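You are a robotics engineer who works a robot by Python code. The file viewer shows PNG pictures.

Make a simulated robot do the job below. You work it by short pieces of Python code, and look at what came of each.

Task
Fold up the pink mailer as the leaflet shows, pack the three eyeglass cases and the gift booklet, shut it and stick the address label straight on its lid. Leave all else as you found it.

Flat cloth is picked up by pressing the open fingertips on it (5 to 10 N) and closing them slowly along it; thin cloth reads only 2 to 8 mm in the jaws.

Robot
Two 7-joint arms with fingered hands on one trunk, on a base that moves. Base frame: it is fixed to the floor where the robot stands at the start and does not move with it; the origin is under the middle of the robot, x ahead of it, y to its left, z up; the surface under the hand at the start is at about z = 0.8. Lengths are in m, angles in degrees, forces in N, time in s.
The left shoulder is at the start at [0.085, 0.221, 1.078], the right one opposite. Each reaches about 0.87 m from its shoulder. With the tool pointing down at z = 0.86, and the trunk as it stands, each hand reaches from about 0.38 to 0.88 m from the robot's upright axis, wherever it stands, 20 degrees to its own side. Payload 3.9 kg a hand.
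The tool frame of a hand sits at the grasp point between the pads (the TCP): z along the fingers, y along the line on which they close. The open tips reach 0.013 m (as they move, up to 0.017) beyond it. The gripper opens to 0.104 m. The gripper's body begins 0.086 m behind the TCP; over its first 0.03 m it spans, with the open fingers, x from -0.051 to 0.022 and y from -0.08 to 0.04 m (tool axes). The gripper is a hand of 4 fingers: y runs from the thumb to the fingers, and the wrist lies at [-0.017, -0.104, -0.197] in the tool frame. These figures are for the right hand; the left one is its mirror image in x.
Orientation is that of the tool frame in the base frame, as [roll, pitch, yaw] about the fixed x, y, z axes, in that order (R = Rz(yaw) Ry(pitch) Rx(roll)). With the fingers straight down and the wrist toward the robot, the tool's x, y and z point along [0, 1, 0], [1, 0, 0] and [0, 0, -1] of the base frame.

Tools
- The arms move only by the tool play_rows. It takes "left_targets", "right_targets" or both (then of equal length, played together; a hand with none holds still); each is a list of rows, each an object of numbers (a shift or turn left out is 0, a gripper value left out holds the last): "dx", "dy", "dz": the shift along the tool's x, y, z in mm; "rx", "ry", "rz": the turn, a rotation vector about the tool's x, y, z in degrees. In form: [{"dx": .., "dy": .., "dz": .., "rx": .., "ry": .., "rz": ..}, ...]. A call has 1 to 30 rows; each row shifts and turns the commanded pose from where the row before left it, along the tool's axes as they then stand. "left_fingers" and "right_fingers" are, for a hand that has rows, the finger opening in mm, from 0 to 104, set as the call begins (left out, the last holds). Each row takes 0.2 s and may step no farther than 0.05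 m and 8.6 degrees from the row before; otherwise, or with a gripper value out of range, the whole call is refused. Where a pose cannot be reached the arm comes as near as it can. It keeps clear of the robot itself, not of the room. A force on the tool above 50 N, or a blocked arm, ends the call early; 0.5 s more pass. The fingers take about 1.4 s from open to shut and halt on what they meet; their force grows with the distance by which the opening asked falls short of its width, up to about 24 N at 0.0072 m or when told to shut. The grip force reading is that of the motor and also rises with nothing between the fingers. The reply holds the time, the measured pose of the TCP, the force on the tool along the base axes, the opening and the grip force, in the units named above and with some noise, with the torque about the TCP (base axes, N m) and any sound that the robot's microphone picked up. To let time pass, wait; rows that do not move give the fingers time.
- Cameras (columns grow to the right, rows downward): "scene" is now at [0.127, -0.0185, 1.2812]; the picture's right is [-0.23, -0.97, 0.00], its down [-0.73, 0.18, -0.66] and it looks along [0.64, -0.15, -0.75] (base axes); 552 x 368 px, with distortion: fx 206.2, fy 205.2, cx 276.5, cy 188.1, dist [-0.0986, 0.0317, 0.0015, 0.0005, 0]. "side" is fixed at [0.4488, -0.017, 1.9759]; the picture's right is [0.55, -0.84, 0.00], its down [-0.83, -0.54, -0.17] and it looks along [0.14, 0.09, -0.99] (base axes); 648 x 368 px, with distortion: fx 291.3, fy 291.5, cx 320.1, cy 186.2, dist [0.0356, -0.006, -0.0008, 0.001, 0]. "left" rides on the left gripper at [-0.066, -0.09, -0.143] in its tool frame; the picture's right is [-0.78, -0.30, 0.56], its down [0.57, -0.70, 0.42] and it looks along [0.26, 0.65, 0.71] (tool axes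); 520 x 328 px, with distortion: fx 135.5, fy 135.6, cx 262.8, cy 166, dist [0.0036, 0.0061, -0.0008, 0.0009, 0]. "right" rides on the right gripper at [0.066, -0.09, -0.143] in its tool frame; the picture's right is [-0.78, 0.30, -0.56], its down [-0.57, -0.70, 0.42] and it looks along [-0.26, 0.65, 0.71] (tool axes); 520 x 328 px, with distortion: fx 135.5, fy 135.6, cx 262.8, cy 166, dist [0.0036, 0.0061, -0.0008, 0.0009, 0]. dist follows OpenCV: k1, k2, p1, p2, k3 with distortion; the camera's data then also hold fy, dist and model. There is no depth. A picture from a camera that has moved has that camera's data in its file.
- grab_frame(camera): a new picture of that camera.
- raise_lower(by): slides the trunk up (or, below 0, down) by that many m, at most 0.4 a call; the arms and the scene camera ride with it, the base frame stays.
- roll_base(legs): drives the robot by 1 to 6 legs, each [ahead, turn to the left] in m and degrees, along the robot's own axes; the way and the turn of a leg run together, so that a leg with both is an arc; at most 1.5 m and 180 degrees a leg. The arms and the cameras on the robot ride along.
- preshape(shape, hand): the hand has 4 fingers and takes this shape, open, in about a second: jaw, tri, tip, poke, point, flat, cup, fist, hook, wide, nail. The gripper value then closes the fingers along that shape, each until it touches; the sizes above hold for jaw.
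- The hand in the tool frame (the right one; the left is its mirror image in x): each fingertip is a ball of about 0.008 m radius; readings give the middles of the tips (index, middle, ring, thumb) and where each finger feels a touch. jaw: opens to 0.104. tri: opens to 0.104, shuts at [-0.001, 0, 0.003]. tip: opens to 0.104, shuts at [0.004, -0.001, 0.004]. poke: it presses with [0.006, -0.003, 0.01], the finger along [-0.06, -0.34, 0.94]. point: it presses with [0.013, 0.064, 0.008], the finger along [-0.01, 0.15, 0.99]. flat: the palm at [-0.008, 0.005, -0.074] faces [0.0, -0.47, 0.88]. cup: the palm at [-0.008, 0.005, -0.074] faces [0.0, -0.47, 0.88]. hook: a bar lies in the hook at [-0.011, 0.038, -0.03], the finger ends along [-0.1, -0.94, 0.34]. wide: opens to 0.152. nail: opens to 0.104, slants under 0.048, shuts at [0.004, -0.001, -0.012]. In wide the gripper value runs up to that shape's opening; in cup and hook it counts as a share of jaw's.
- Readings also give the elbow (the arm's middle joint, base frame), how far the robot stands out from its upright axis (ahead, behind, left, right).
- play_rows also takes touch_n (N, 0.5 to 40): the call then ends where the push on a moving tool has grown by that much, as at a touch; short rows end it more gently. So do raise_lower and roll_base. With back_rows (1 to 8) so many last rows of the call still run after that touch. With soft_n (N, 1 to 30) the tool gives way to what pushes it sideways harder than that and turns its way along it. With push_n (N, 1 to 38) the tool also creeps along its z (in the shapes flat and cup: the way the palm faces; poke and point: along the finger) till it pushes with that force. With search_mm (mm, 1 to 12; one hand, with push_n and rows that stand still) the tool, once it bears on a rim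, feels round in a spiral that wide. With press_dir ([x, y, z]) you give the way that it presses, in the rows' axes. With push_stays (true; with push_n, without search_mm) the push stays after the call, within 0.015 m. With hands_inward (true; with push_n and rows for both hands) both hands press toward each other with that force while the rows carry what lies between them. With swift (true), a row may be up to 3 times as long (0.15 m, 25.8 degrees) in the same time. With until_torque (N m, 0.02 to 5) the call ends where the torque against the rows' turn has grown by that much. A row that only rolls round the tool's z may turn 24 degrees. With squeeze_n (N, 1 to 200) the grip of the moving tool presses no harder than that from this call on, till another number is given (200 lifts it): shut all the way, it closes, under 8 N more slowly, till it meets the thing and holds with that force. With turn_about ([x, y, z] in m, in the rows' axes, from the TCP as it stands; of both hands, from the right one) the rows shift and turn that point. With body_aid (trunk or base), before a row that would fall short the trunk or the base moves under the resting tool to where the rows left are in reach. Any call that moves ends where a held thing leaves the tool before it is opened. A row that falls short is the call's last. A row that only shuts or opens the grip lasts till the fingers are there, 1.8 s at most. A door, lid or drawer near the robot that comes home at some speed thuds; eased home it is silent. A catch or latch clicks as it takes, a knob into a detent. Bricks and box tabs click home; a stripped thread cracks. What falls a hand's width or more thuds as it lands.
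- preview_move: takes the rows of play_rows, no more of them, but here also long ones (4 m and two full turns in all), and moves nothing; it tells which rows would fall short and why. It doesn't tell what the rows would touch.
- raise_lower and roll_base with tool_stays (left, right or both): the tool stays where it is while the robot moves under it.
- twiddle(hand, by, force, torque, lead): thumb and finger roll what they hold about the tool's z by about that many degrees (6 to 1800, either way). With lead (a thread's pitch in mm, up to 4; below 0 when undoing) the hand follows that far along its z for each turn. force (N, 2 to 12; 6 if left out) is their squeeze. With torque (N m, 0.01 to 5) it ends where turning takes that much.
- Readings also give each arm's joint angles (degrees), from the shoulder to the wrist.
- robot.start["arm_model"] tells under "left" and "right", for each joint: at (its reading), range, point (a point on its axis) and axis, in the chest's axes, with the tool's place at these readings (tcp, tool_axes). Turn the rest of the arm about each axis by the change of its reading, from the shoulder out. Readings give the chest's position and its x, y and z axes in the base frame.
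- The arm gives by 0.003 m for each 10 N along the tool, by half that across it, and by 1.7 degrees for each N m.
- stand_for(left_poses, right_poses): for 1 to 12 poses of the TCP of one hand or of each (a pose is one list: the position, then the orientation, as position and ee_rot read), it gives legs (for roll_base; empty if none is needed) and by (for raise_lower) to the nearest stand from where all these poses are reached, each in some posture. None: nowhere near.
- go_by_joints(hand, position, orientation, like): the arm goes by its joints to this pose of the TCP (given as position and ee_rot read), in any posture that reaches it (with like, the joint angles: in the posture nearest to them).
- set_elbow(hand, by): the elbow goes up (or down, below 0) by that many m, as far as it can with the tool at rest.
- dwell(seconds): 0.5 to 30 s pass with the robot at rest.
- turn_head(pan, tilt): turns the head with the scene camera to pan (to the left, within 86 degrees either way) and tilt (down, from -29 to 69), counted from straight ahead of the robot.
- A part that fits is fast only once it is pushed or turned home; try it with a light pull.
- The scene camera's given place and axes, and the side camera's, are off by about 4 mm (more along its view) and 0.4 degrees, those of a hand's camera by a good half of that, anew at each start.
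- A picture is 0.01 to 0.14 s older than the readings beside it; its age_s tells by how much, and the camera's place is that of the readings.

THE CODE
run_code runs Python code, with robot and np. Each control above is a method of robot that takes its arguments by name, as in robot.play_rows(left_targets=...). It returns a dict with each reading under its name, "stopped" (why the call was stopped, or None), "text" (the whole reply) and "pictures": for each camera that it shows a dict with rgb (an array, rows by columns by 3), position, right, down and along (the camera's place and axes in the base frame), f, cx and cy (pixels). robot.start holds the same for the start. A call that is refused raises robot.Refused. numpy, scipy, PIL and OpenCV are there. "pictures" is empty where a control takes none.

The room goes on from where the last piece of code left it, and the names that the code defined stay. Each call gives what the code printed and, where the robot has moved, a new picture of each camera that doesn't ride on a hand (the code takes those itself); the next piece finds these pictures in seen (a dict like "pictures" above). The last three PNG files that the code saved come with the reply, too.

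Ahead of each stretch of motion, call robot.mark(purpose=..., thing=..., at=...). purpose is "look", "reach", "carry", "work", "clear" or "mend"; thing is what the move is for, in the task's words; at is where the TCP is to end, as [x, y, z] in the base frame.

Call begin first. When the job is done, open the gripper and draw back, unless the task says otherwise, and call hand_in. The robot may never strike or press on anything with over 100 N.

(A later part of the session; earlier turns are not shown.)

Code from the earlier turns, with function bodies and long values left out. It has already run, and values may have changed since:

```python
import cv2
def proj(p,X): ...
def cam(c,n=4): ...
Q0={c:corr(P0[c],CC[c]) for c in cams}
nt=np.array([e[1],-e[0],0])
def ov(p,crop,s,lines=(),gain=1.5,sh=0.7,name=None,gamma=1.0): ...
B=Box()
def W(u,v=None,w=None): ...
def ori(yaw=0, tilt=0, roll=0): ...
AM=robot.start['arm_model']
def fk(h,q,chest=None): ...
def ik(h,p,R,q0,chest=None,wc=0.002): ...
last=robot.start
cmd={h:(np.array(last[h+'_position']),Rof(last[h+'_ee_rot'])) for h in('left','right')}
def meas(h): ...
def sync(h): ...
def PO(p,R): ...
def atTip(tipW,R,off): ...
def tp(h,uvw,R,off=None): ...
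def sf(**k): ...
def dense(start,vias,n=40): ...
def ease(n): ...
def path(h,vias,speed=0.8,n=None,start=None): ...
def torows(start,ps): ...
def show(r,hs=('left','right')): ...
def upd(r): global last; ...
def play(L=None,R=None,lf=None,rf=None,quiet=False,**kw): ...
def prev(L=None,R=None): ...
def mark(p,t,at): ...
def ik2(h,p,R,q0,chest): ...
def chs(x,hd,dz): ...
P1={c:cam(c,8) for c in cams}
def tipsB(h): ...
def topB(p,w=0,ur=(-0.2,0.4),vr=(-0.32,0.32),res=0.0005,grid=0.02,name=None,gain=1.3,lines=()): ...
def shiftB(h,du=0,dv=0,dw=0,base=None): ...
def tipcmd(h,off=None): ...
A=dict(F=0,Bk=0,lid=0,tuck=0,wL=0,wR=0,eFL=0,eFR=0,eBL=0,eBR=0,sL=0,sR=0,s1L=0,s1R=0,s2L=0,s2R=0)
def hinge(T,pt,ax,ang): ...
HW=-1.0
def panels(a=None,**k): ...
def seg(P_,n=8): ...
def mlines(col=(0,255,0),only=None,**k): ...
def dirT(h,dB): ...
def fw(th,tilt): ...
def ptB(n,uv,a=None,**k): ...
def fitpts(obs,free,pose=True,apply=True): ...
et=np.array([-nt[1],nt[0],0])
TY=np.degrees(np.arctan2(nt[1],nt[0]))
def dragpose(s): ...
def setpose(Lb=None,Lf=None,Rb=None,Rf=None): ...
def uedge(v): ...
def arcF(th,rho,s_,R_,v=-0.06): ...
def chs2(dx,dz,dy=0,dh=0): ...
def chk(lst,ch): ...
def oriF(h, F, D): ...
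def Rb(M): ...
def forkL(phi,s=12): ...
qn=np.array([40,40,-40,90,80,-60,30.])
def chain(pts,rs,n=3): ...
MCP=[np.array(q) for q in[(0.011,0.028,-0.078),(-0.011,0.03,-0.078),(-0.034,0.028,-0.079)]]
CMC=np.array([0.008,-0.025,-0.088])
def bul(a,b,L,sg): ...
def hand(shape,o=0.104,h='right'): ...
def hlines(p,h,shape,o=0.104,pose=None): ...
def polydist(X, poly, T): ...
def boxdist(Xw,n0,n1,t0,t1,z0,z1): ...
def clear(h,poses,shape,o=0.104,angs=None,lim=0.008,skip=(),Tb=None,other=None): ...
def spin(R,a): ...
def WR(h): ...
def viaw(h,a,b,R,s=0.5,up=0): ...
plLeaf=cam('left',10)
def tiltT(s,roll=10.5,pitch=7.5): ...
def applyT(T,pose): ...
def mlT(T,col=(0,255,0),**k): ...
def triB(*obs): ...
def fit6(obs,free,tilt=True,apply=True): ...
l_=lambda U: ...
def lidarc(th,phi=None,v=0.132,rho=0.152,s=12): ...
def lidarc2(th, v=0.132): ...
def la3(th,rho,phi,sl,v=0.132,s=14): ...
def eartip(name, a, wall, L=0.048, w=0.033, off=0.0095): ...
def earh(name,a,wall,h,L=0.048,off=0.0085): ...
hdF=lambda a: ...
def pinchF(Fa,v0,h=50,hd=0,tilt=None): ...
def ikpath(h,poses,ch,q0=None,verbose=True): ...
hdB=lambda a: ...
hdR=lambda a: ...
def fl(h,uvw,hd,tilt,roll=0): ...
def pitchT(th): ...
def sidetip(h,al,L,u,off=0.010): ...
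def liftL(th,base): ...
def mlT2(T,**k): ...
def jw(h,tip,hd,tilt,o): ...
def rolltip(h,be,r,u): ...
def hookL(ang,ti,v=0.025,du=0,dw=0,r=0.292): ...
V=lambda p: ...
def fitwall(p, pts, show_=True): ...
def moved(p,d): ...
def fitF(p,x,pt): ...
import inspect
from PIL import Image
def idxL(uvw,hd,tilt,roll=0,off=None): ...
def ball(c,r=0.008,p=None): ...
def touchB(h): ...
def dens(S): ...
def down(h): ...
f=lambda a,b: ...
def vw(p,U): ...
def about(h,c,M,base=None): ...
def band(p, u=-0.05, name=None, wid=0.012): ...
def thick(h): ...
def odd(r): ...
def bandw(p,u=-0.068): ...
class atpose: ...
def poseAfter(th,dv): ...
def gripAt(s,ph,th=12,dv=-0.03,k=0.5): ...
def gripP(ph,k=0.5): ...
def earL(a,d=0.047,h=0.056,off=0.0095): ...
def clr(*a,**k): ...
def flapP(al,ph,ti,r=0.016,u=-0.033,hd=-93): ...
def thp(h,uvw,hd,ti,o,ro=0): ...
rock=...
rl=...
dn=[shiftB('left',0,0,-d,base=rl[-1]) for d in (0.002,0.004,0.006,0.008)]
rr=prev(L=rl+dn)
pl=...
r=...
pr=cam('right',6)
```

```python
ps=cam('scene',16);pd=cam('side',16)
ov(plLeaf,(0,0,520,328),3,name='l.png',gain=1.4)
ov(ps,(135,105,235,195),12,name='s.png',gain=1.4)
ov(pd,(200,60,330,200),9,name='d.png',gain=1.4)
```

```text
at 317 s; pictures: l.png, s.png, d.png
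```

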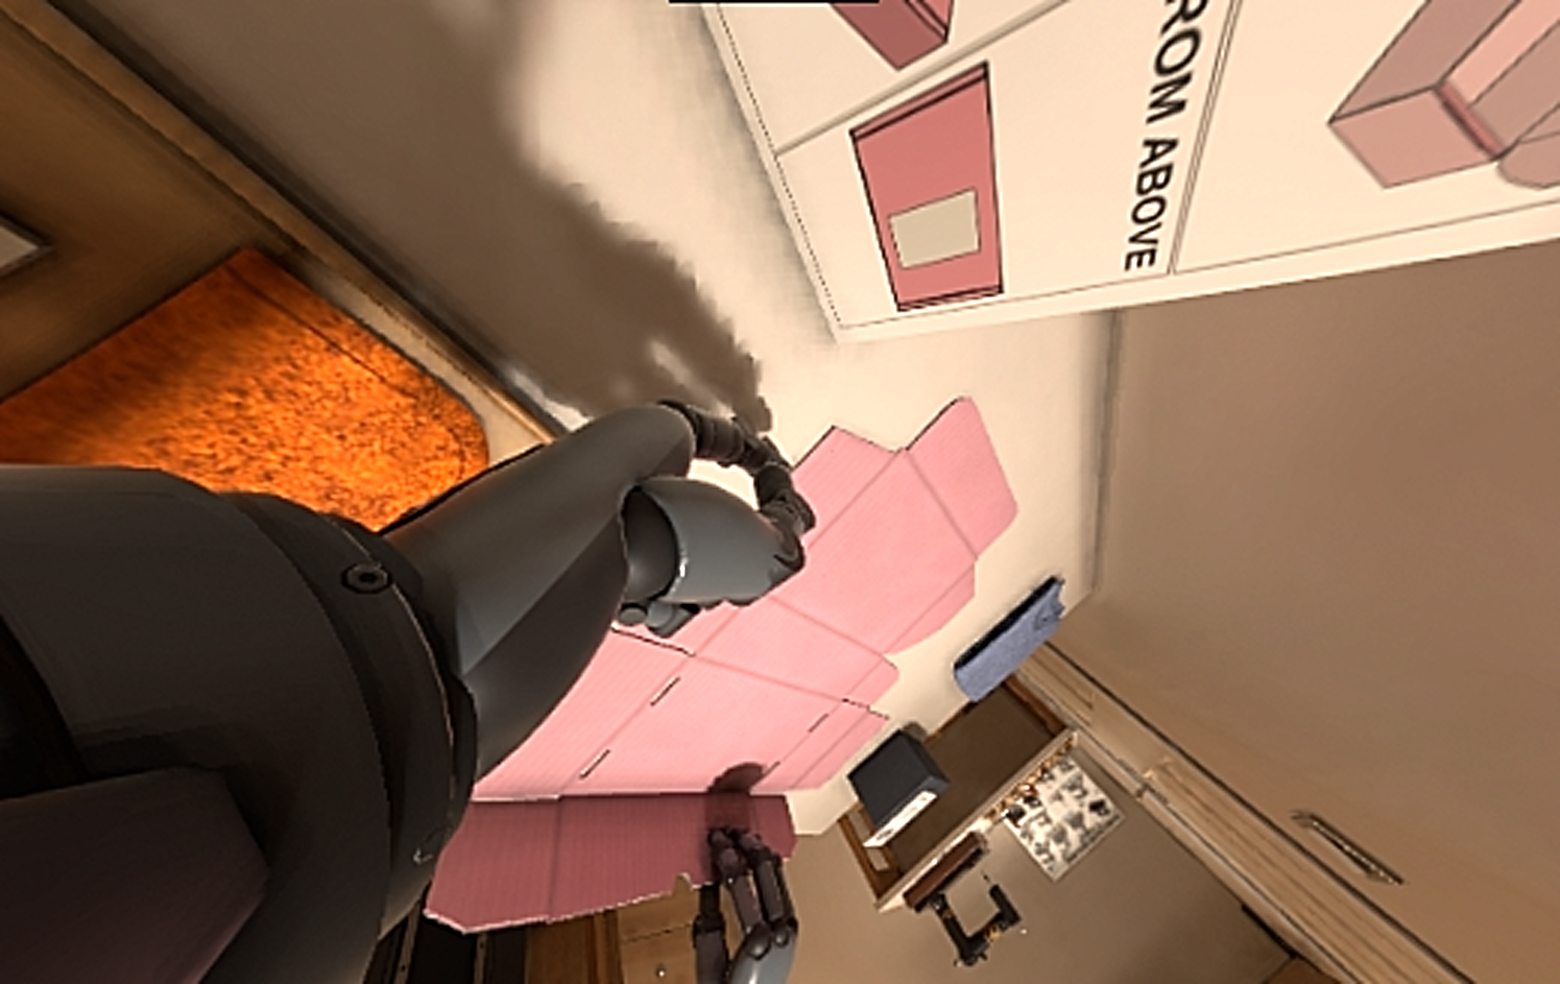

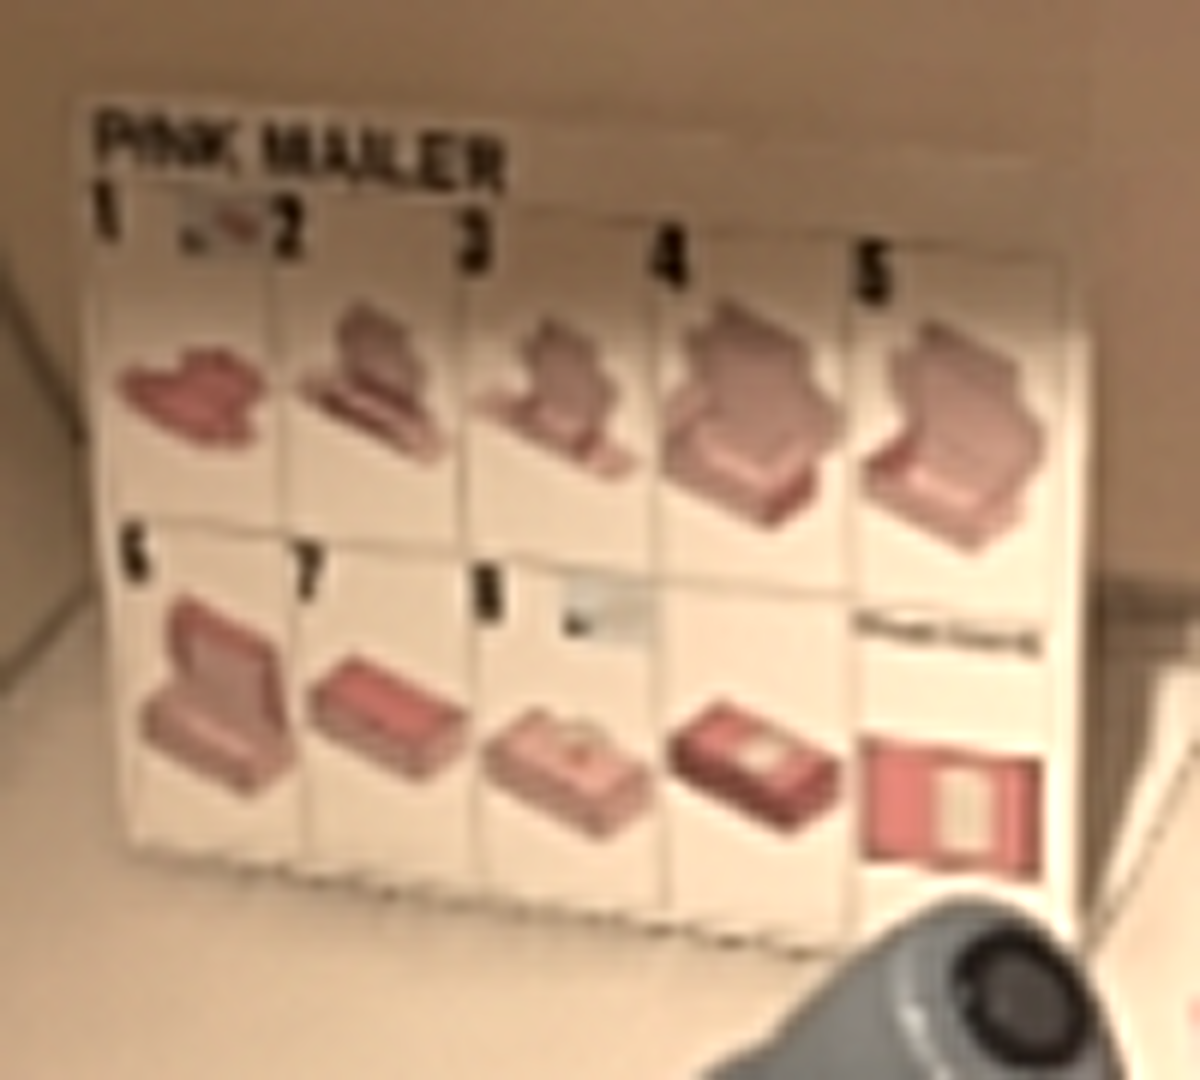

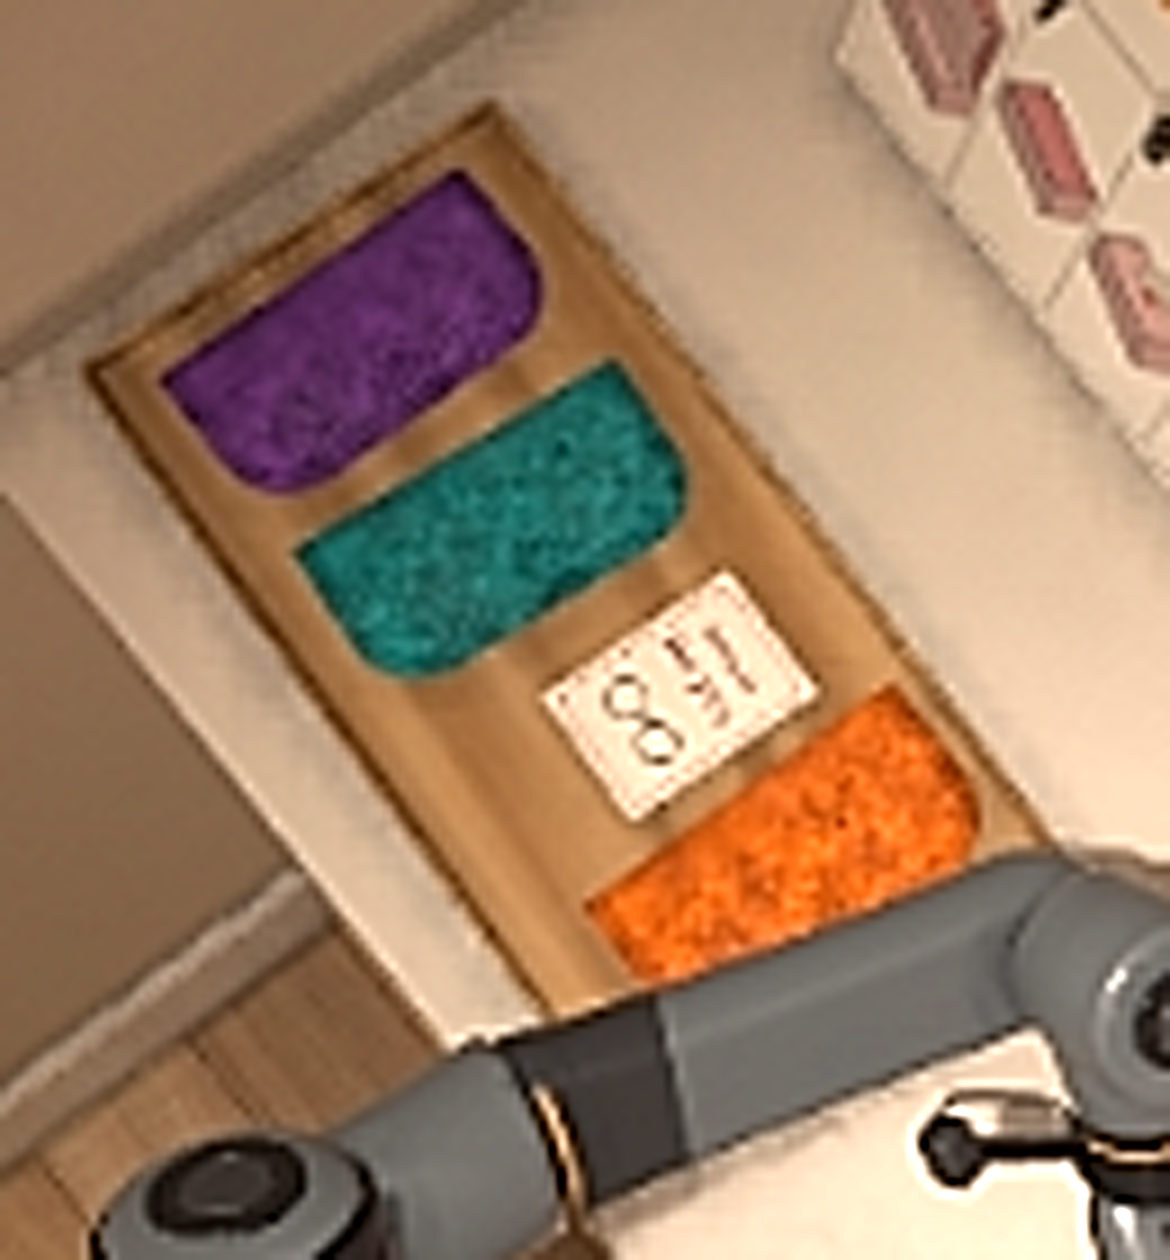

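```python
def TW(n,t,z): return n*nt3+t*et3+np.array([0,0,z])
nt3=np.r_[nt[:2],0];et3=np.r_[et[:2],0]
def toT(p): p=np.array(p);return np.stack([p@nt3,p@et3,p[...,2]],-1)
def topT(p,z,nr,tr,res=0.0005,name=None,gain=1.3,grid=0.02):
    ns=np.arange(nr[1],nr[0],-res);ts=np.arange(tr[1],tr[0],-res)
    N_,T_=np.meshgrid(ns,ts,indexing='ij');X=N_[...,None]*nt3+T_[...,None]*et3+[0,0,z]
    uv=proj(p,X).astype(np.float32);im=np.clip(cv2.remap(p['rgb'].astype(np.float32),uv[...,0],uv[...,1],cv2.INTER_CUBIC)*gain,0,255).astype(np.uint8)
    if grid:
        gn=np.arange(np.ceil(nr[0]/grid-1e-9)*grid,nr[1],grid);gt=np.arange(np.ceil(tr[0]/grid-1e-9)*grid,tr[1],grid)
        for x in gn:
            r_=int(round((nr[1]-x)/res));cv2.putText(im,'%d'%round(x*1000),(0,r_+4),0,0.4,(0,0,255),1)
            for y in gt: cv2.drawMarker(im,(int(round((tr[1]-y)/res)),r_),(0,255,255),0,5,1)
        for y in gt: cv2.putText(im,'%d'%round(y*1000),(int(round((tr[1]-y)/res))-12,10),0,0.4,(0,0,255),1)
    if name: Image.fromarray(im).save(name)
    return im
print(Q0.keys(),P1.keys())
a=topT(Q0['side'],0.812,(0.39,0.68),(0.35,0.91),0.0004)
b=topT(ps,0.812,(0.39,0.68),(0.35,0.91),0.0004,gain=1.5)
Image.fromarray(np.vstack([a,b])).save('a.png')
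topT(plLeaf,0.812,(0.52,0.69),(0.35,0.56),0.0002,name='b.png',gain=1.5)
print(toT(Q0['side']['position']),toT(ps['position']),toT(plLeaf['position']))
```

```text
dict_keys(['scene', 'side', 'left', 'right']) dict_keys(['scene', 'side', 'left', 'right'])
[0.4346 0.1188 1.9739] [0.1949 0.0223 1.4882] [0.7043 0.4629 1.0095]
at 317 s; pictures: a.png, b.png
```

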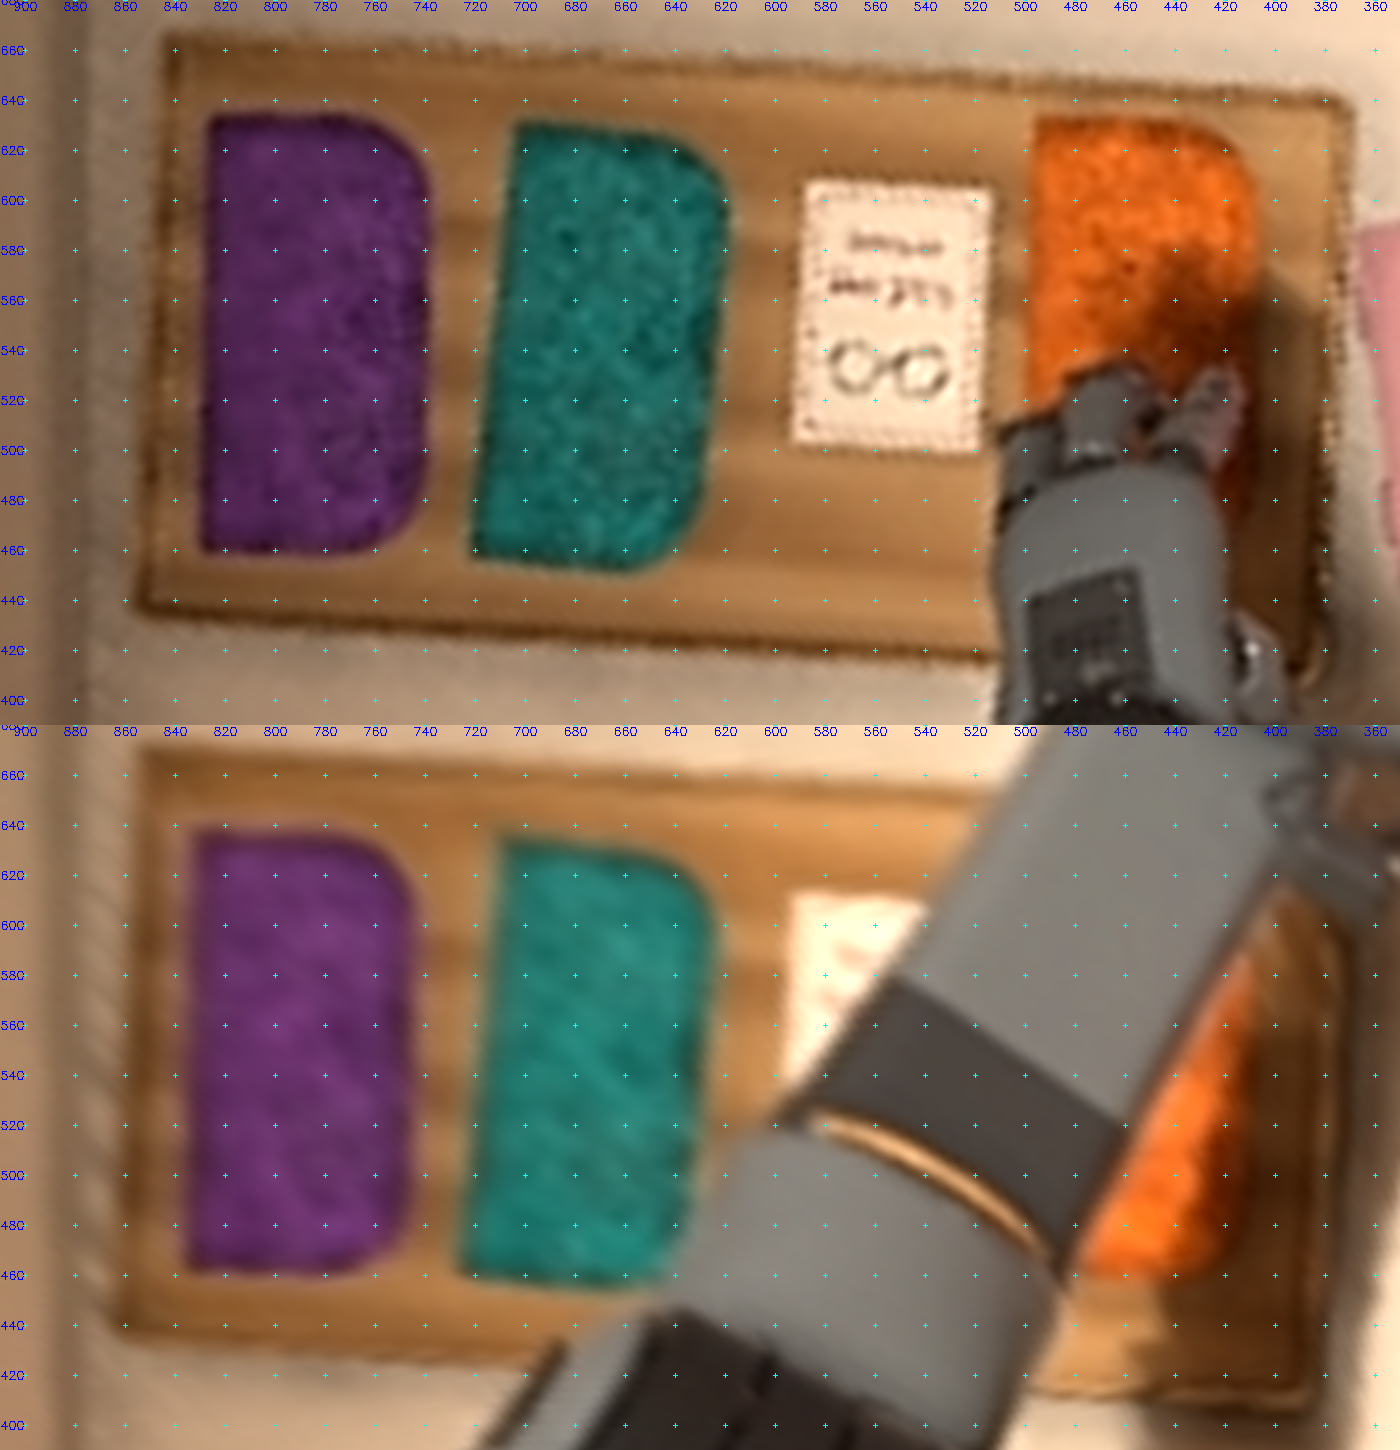

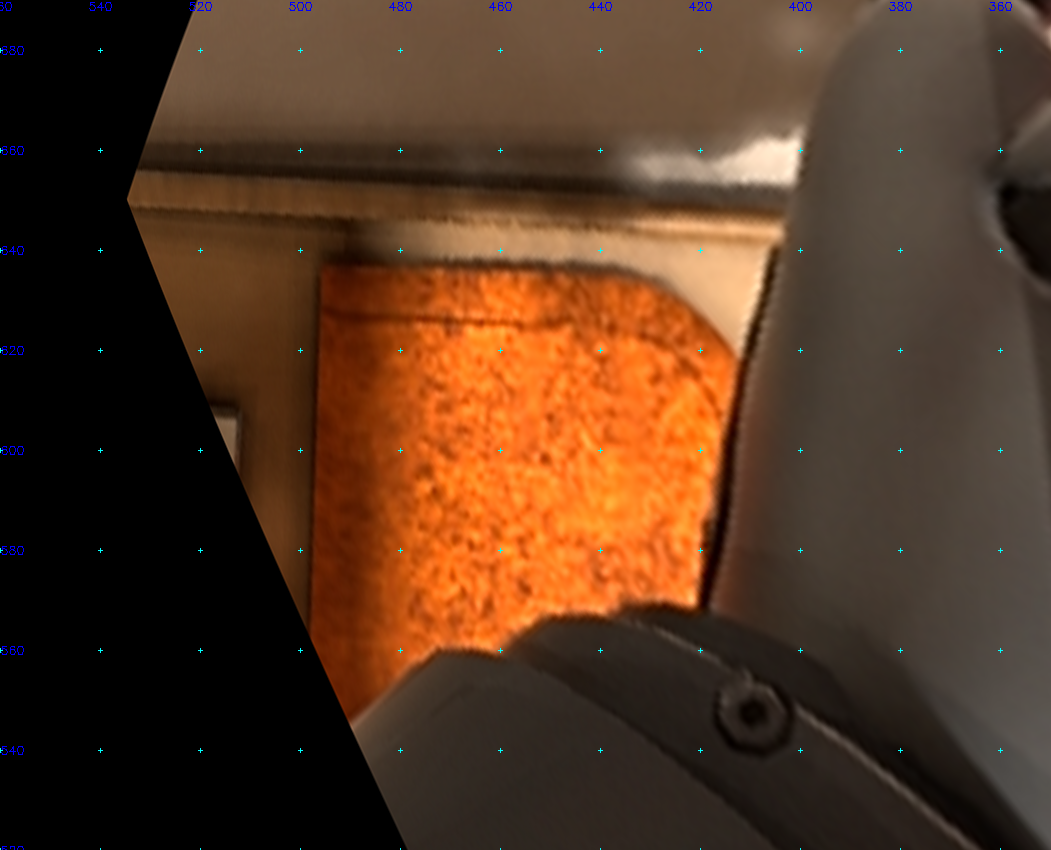

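```python
def oriT(hd,tilt=0,roll=0): return ori(hd+TY-B.yaw,tilt,roll)
IT=dict(orange=(0.546,0.454,88.5),teal=(0.541,0.668,84.5),purple=(0.546,0.784,88.5),book=(0.554,0.553,87.5))
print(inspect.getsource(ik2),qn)
def bestik(h,P,ch,seeds):
    out=[]
    for q0 in seeds:
        q,e=ik2(h,P[0],P[1],np.array(q0,float),ch);out.append((e,q))
    return min(out,key=lambda x:round(x[0],3))
seeds=[[30,30,-30,80,0,-60,0],[50,40,0,50,60,-60,30],[50,40,-40,50,-40,-70,100]]
for dx,dy,dz,dh in [(0,0,0,0),(0,0,-0.2,0),(0.08,0,-0.2,0),(0,0.15,-0.15,0),(0.03,0.2,-0.1,0),(0.03,0.25,-0.1,-10)]:
    c=chs2(dx,dz,dy,dh);print(dx,dy,dz,dh)
    for nm,(n_,t_,hd) in IT.items():
        e,q=bestik('left',(TW(n_,t_,0.815),oriT(hd)),c,seeds);print('   ',nm,np.round(q),round(e,3))
    e,q=bestik('left',(W(0,0,0.012),ori(0)),c,seeds);print('    box',np.round(q),round(e,3))
```

```text
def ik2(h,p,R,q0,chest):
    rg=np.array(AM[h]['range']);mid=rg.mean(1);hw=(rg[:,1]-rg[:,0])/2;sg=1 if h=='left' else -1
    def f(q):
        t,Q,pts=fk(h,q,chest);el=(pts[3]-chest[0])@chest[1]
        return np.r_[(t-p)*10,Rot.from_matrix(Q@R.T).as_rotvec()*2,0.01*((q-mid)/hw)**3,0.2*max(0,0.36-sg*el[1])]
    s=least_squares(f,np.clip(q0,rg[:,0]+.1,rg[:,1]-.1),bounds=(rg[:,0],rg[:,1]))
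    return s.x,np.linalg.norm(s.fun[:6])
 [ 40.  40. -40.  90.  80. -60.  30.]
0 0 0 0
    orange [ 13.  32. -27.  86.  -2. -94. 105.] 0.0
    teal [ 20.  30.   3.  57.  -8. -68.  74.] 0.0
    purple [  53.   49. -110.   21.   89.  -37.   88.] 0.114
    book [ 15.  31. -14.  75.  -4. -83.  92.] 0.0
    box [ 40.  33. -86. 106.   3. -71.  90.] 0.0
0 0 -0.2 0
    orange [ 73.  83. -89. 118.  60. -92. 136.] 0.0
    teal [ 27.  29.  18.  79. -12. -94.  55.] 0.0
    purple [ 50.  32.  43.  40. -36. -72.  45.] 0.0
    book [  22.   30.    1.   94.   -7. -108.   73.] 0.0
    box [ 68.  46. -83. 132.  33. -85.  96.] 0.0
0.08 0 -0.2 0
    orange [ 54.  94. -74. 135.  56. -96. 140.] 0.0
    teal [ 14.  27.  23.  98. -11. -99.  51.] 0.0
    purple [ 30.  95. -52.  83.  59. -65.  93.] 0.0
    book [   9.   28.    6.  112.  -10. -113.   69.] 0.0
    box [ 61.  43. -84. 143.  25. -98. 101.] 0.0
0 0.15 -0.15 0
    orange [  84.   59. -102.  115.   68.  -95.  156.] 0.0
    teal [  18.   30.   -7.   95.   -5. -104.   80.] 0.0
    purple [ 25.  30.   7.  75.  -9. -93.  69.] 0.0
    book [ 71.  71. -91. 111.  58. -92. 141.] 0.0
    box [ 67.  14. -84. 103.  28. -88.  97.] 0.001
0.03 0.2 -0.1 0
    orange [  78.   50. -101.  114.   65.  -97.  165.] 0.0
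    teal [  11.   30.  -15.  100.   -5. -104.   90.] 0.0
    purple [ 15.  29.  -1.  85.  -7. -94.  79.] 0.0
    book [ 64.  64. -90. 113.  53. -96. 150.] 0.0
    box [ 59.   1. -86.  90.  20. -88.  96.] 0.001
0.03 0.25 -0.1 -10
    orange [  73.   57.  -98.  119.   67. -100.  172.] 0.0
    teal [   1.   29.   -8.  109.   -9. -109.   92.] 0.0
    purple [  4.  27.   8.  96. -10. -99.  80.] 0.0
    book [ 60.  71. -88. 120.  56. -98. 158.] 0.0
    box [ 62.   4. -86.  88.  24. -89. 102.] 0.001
at 317 s; pictures: none, as the robot has not moved
```

```python
B.c=W(0,0.002,0)
A.update(sL=90,s1L=88,s2L=92,eFL=90,eBL=90,F=85,Bk=85,lid=-1,tuck=3,wL=3,wR=0)
pr=cam('right',8)
ln=mlines(only=['Bk','lid','tuck','wL','wR','F'])
ov(ps,(225,155,355,280),9,name='s.png',gain=1.4,lines=ln)
ov(pd,(300,170,425,285),10,name='d.png',gain=1.4,lines=ln)
ov(pr,(130,0,520,260),4,name='r.png',gain=1.4,lines=ln)
```

```text
at 317 s; pictures: s.png, d.png, r.png
```

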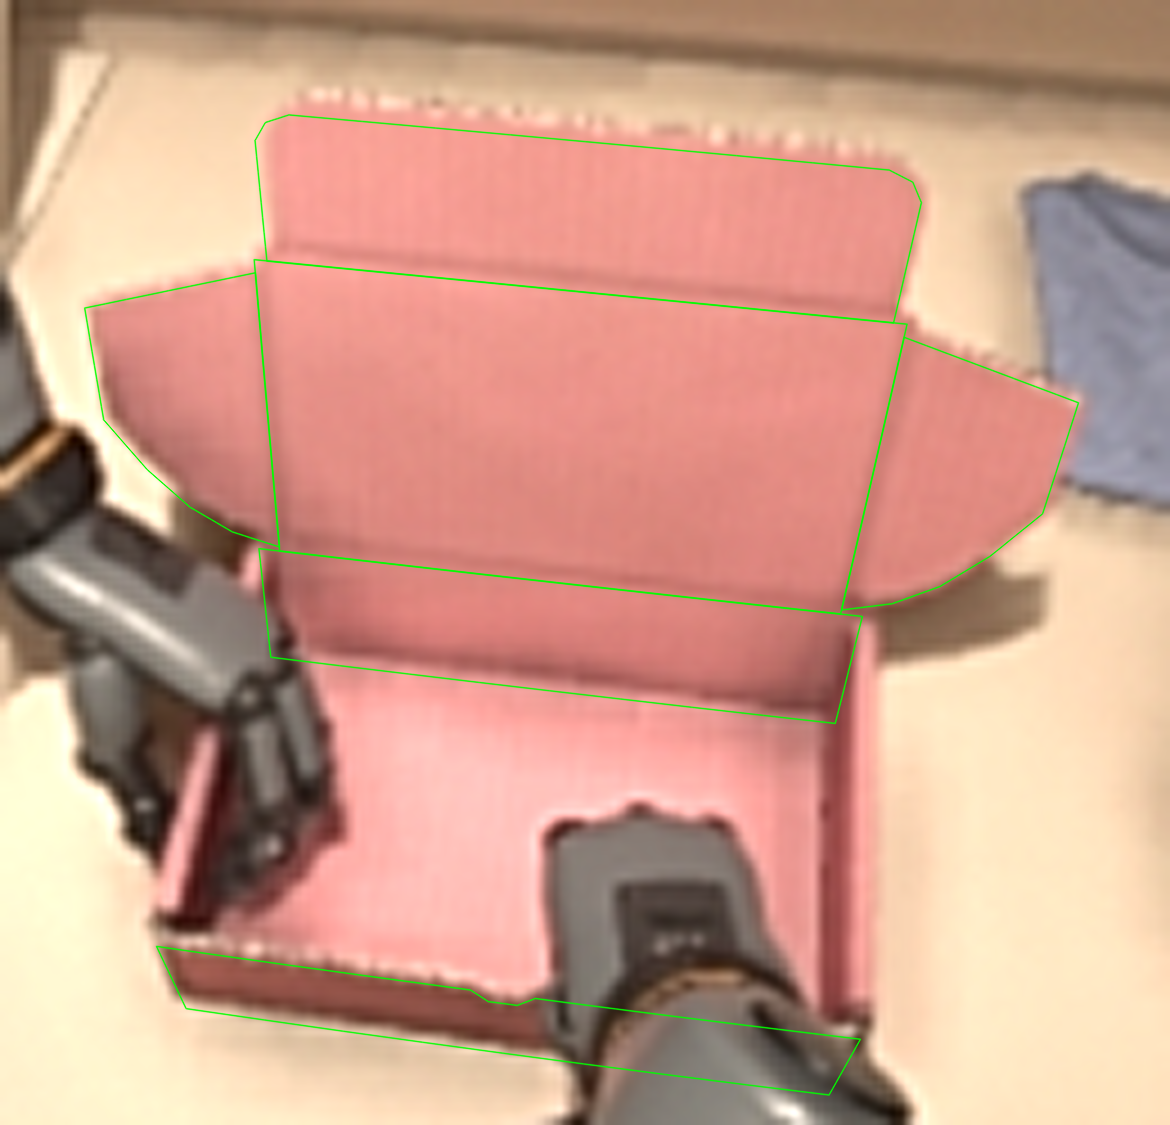

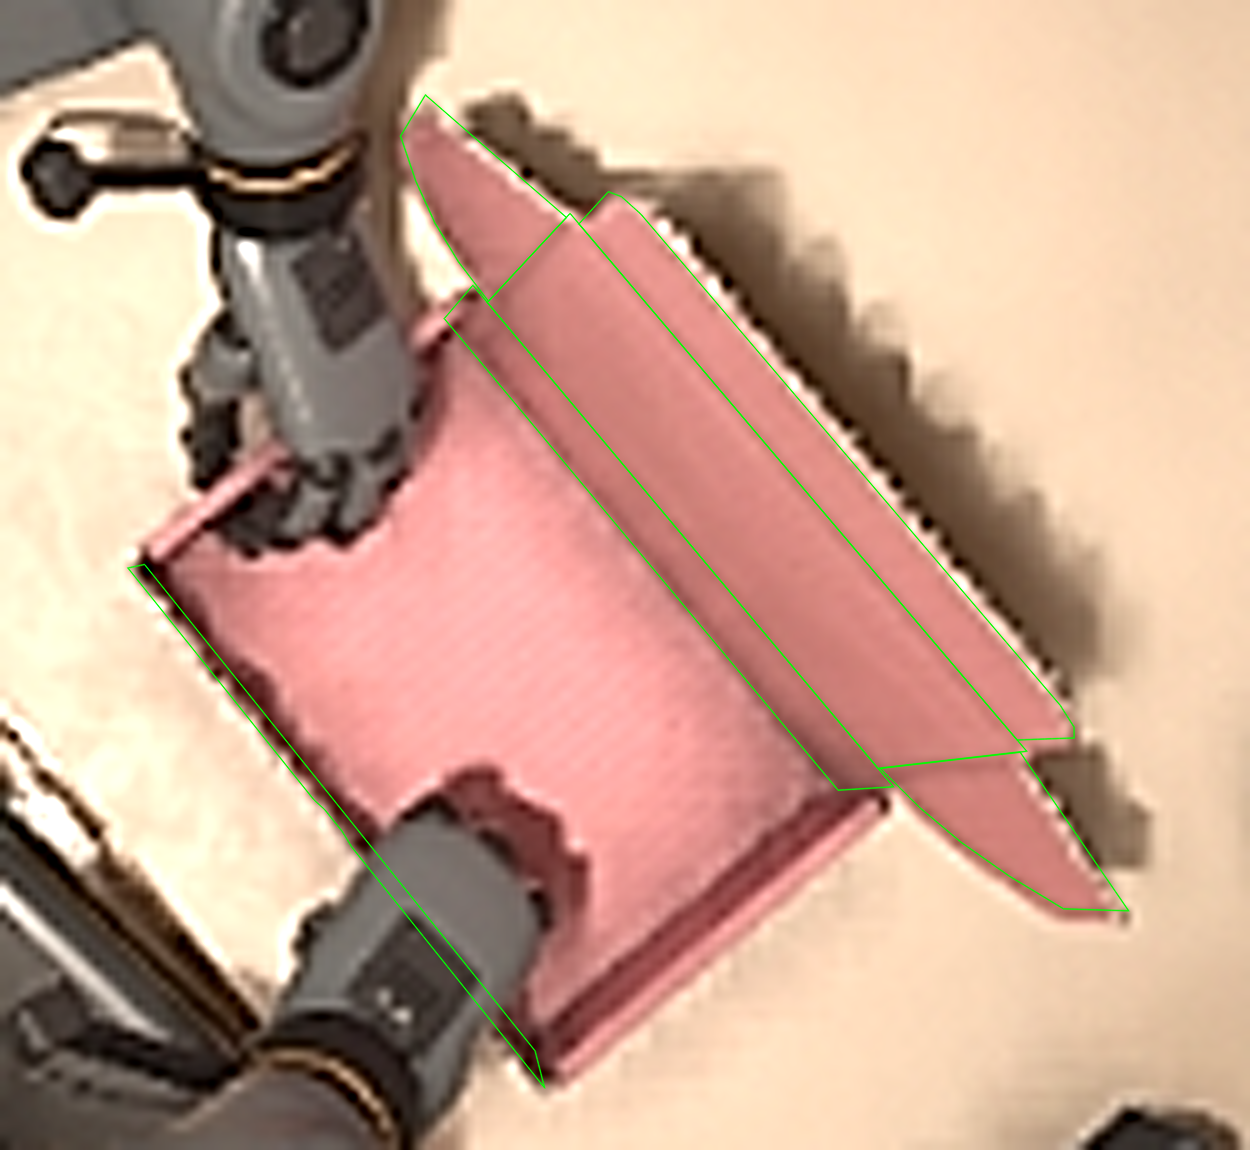

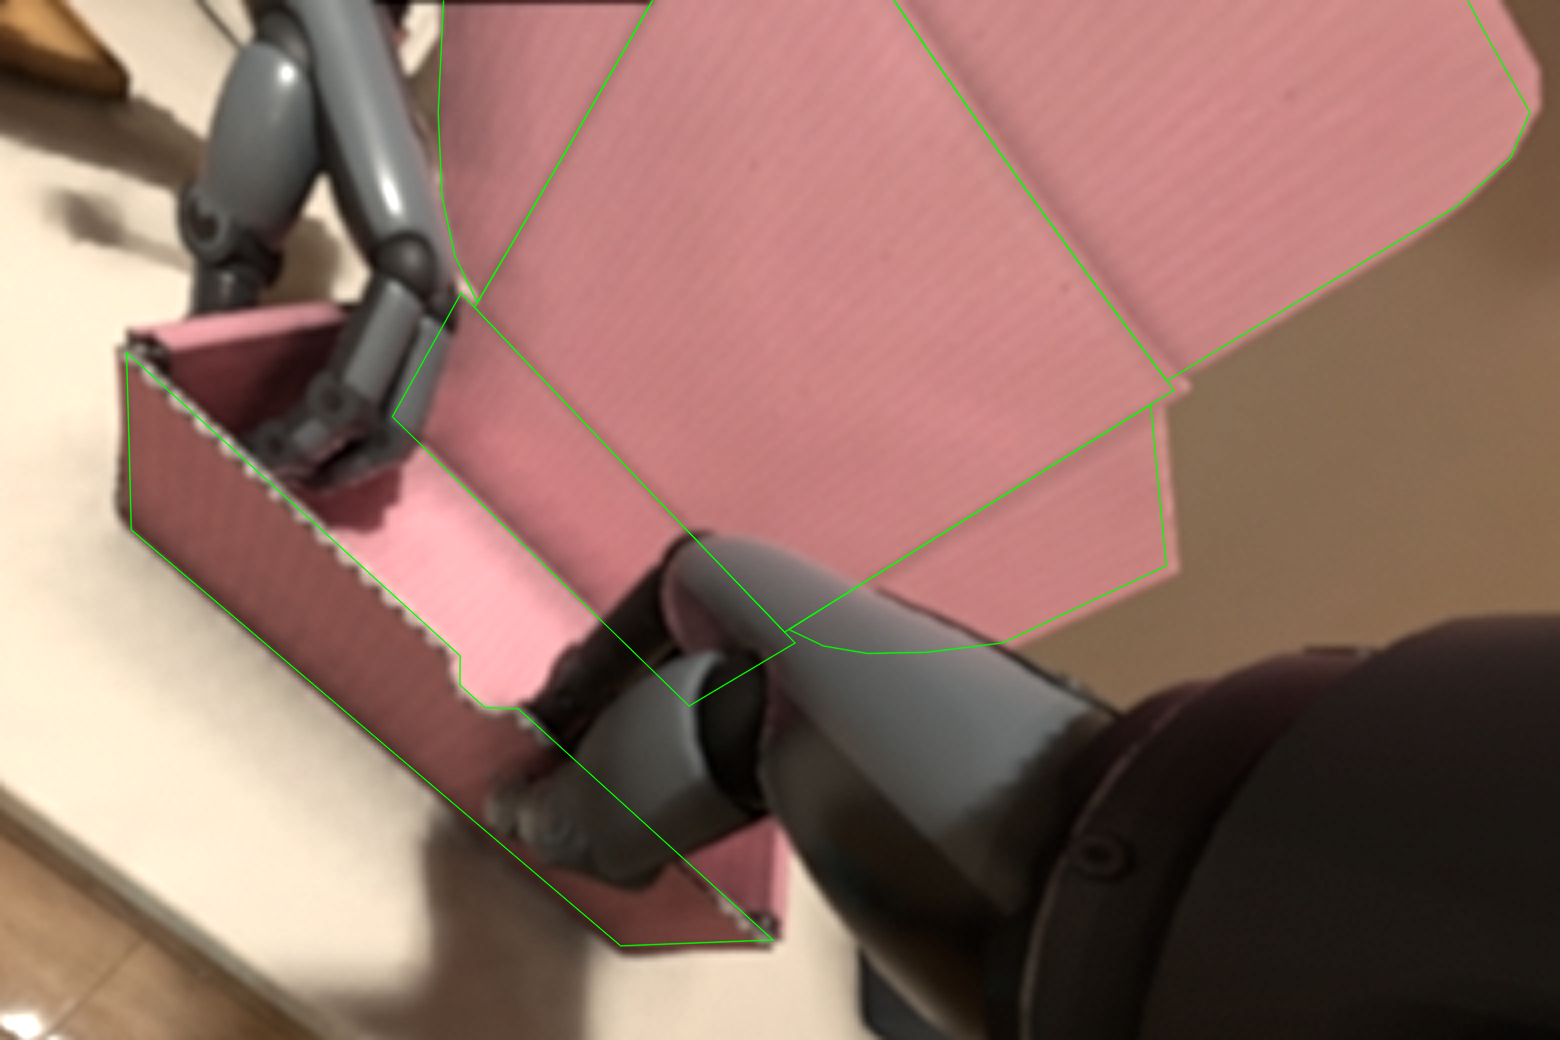

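```python
S0={c:cam(c,4) for c in ('scene','side','left','right')}
ov(S0['scene'],(100,20,460,300),3,lines=mlines(only=('lid','tuck','wL','wR','F','Bk')),name='a.png',gain=1.2)
ov(S0['side'],(200,60,480,300),4,lines=mlines(only=('lid','tuck','wL','wR','F','Bk')),name='b.png',gain=1.2)
Image.fromarray(plLeaf if isinstance(plLeaf,np.ndarray) else plLeaf['rgb']).save('c.png')
```

```text
at 317 s; pictures: a.png, b.png, c.png
```

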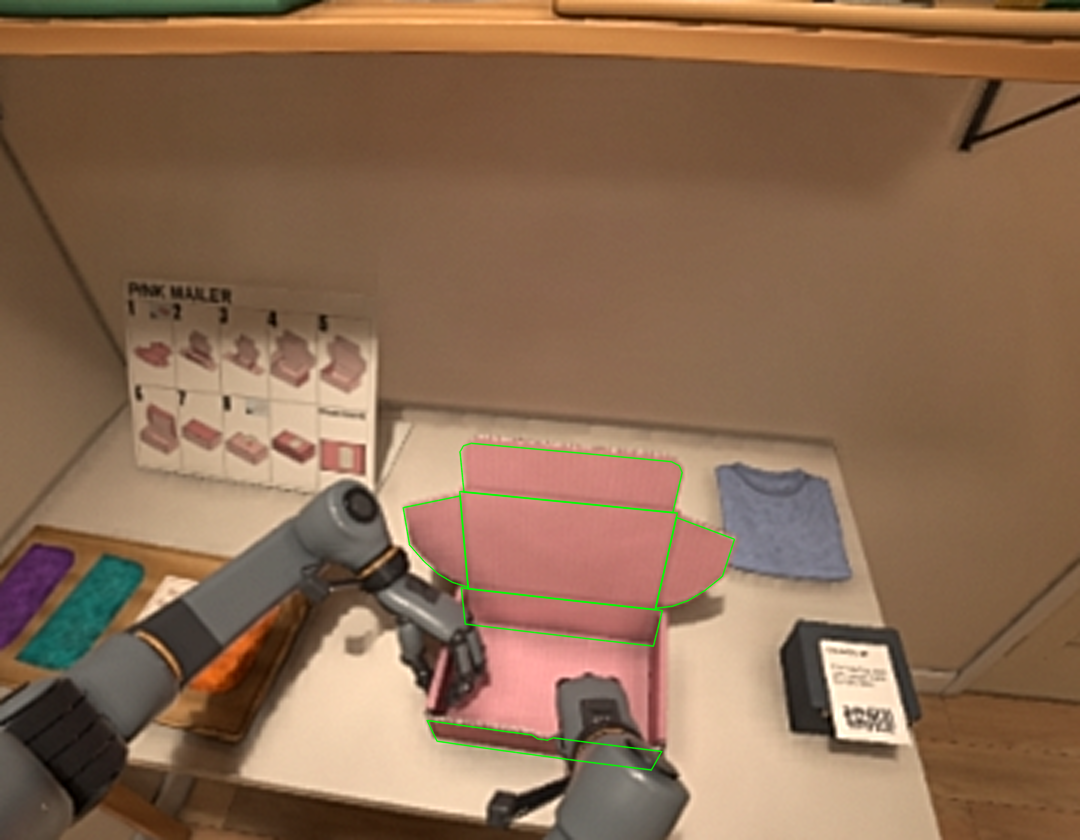

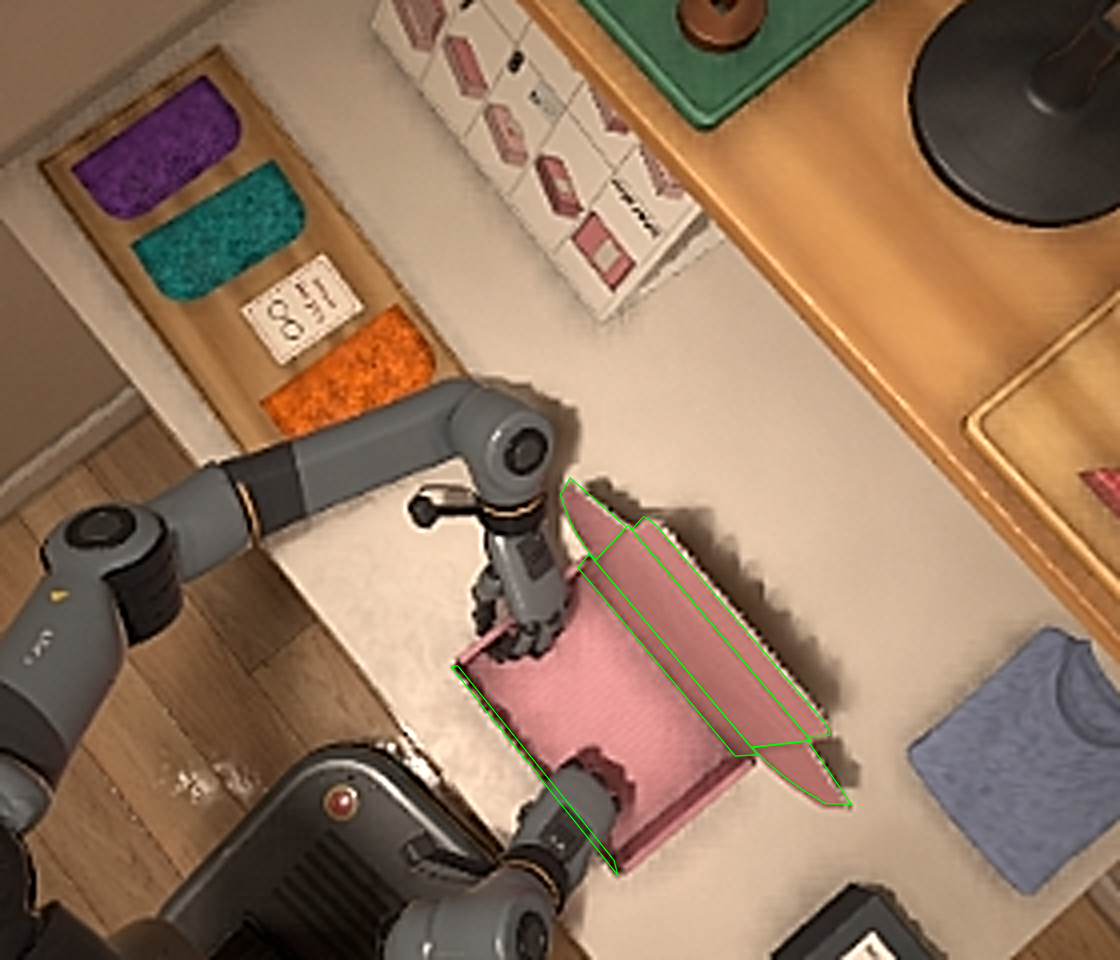

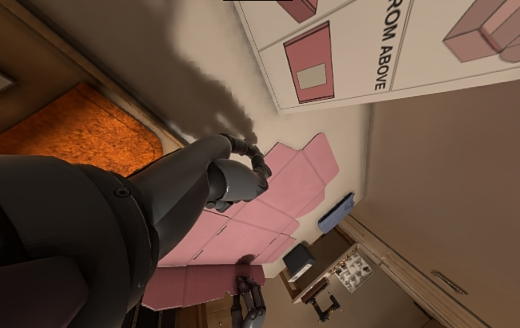

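```python
show(last)
print(AM['left']['range']);print(AM['right']['range'])
print(MCP,CMC,HW)
print(B.c,B.yaw)
for a_ in (0,50,66): print(a_,np.round(ptB('tuck',(305+a_,80))*1000,1))
ov(S0['left'],(0,0,520,328),2,lines=mlines(only=('lid','tuck','wL','wR','F','Bk')),name='a.png',gain=1.3)
ov(S0['right'],(0,0,520,328),2,lines=mlines(only=('lid','tuck','wL','wR','F','Bk')),name='b.png',gain=1.3)
```

```text
t 316.8 stopped None
  left B [-33.2 128.6  25.8] err [-0.2  0.1 -4.2] ang 1.1 F [-2.7  5.3 16.5] M [-0.17 -0.49 -0.07] w 0.0108 gf 12.1 q [ 35.  32. -45.  55. -84.  89. 105.]
  right B [-79.3 -34.6  45.3] err [ 1.8 -1.1 -2.4] ang 0.2 F [ 6.7 -3.4 14.8] M [ 0.02 -0.04 -0.14] w 0.0 gf 24.0 q [-14.  21. -54. 121. -31. -72.  56.]
  > left_mean force: [-0.47, 3.71, 12.16]
  > left_still pressing with: 18
  > left_touch: [[-0.0086, 0.0134, 0.0028], [0.0111, 0.0142, 0.0021], [0.031, 0.0146, -0.001], [-0.0014, 0.0036, 0.0018]]
  > right_mean force: [4.28, -3.87, 13.98]
  > right_still pressing with: 15
  > right_touch: [[0.0083, 0.0004, 0.0047], [-0.01, -0.0032, 0.0041], [-0.0276, -0.0069, -0.0012], [-0.0021, -0.0052, 0.002]]
  > left joints allow a turn about the tool's z of: [40.0, -50.0]
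  > heard: click, click
[[-66.0, 170.0], [-23.0, 147.0], [-147.0, 147.0], [2.0, 144.0], [-164.0, 164.0], [-115.0, 115.0], [-172.0, 172.0]]
[[-66.0, 170.0], [-23.0, 147.0], [-147.0, 147.0], [2.0, 144.0], [-164.0, 164.0], [-115.0, 115.0], [-172.0, 172.0]]
[array([ 0.011,  0.028, -0.078]), array([-0.011,  0.03 , -0.078]), array([-0.034,  0.028, -0.079])] [ 0.008 -0.025 -0.088] -1.0
[ 0.5127 -0.1143  0.803 ] -17.78554698679759
0 [100.4  80.  223.9]
50 [103.   80.  273.9]
66 [103.8  80.  289.8]
at 317 s; pictures: a.png, b.png
```

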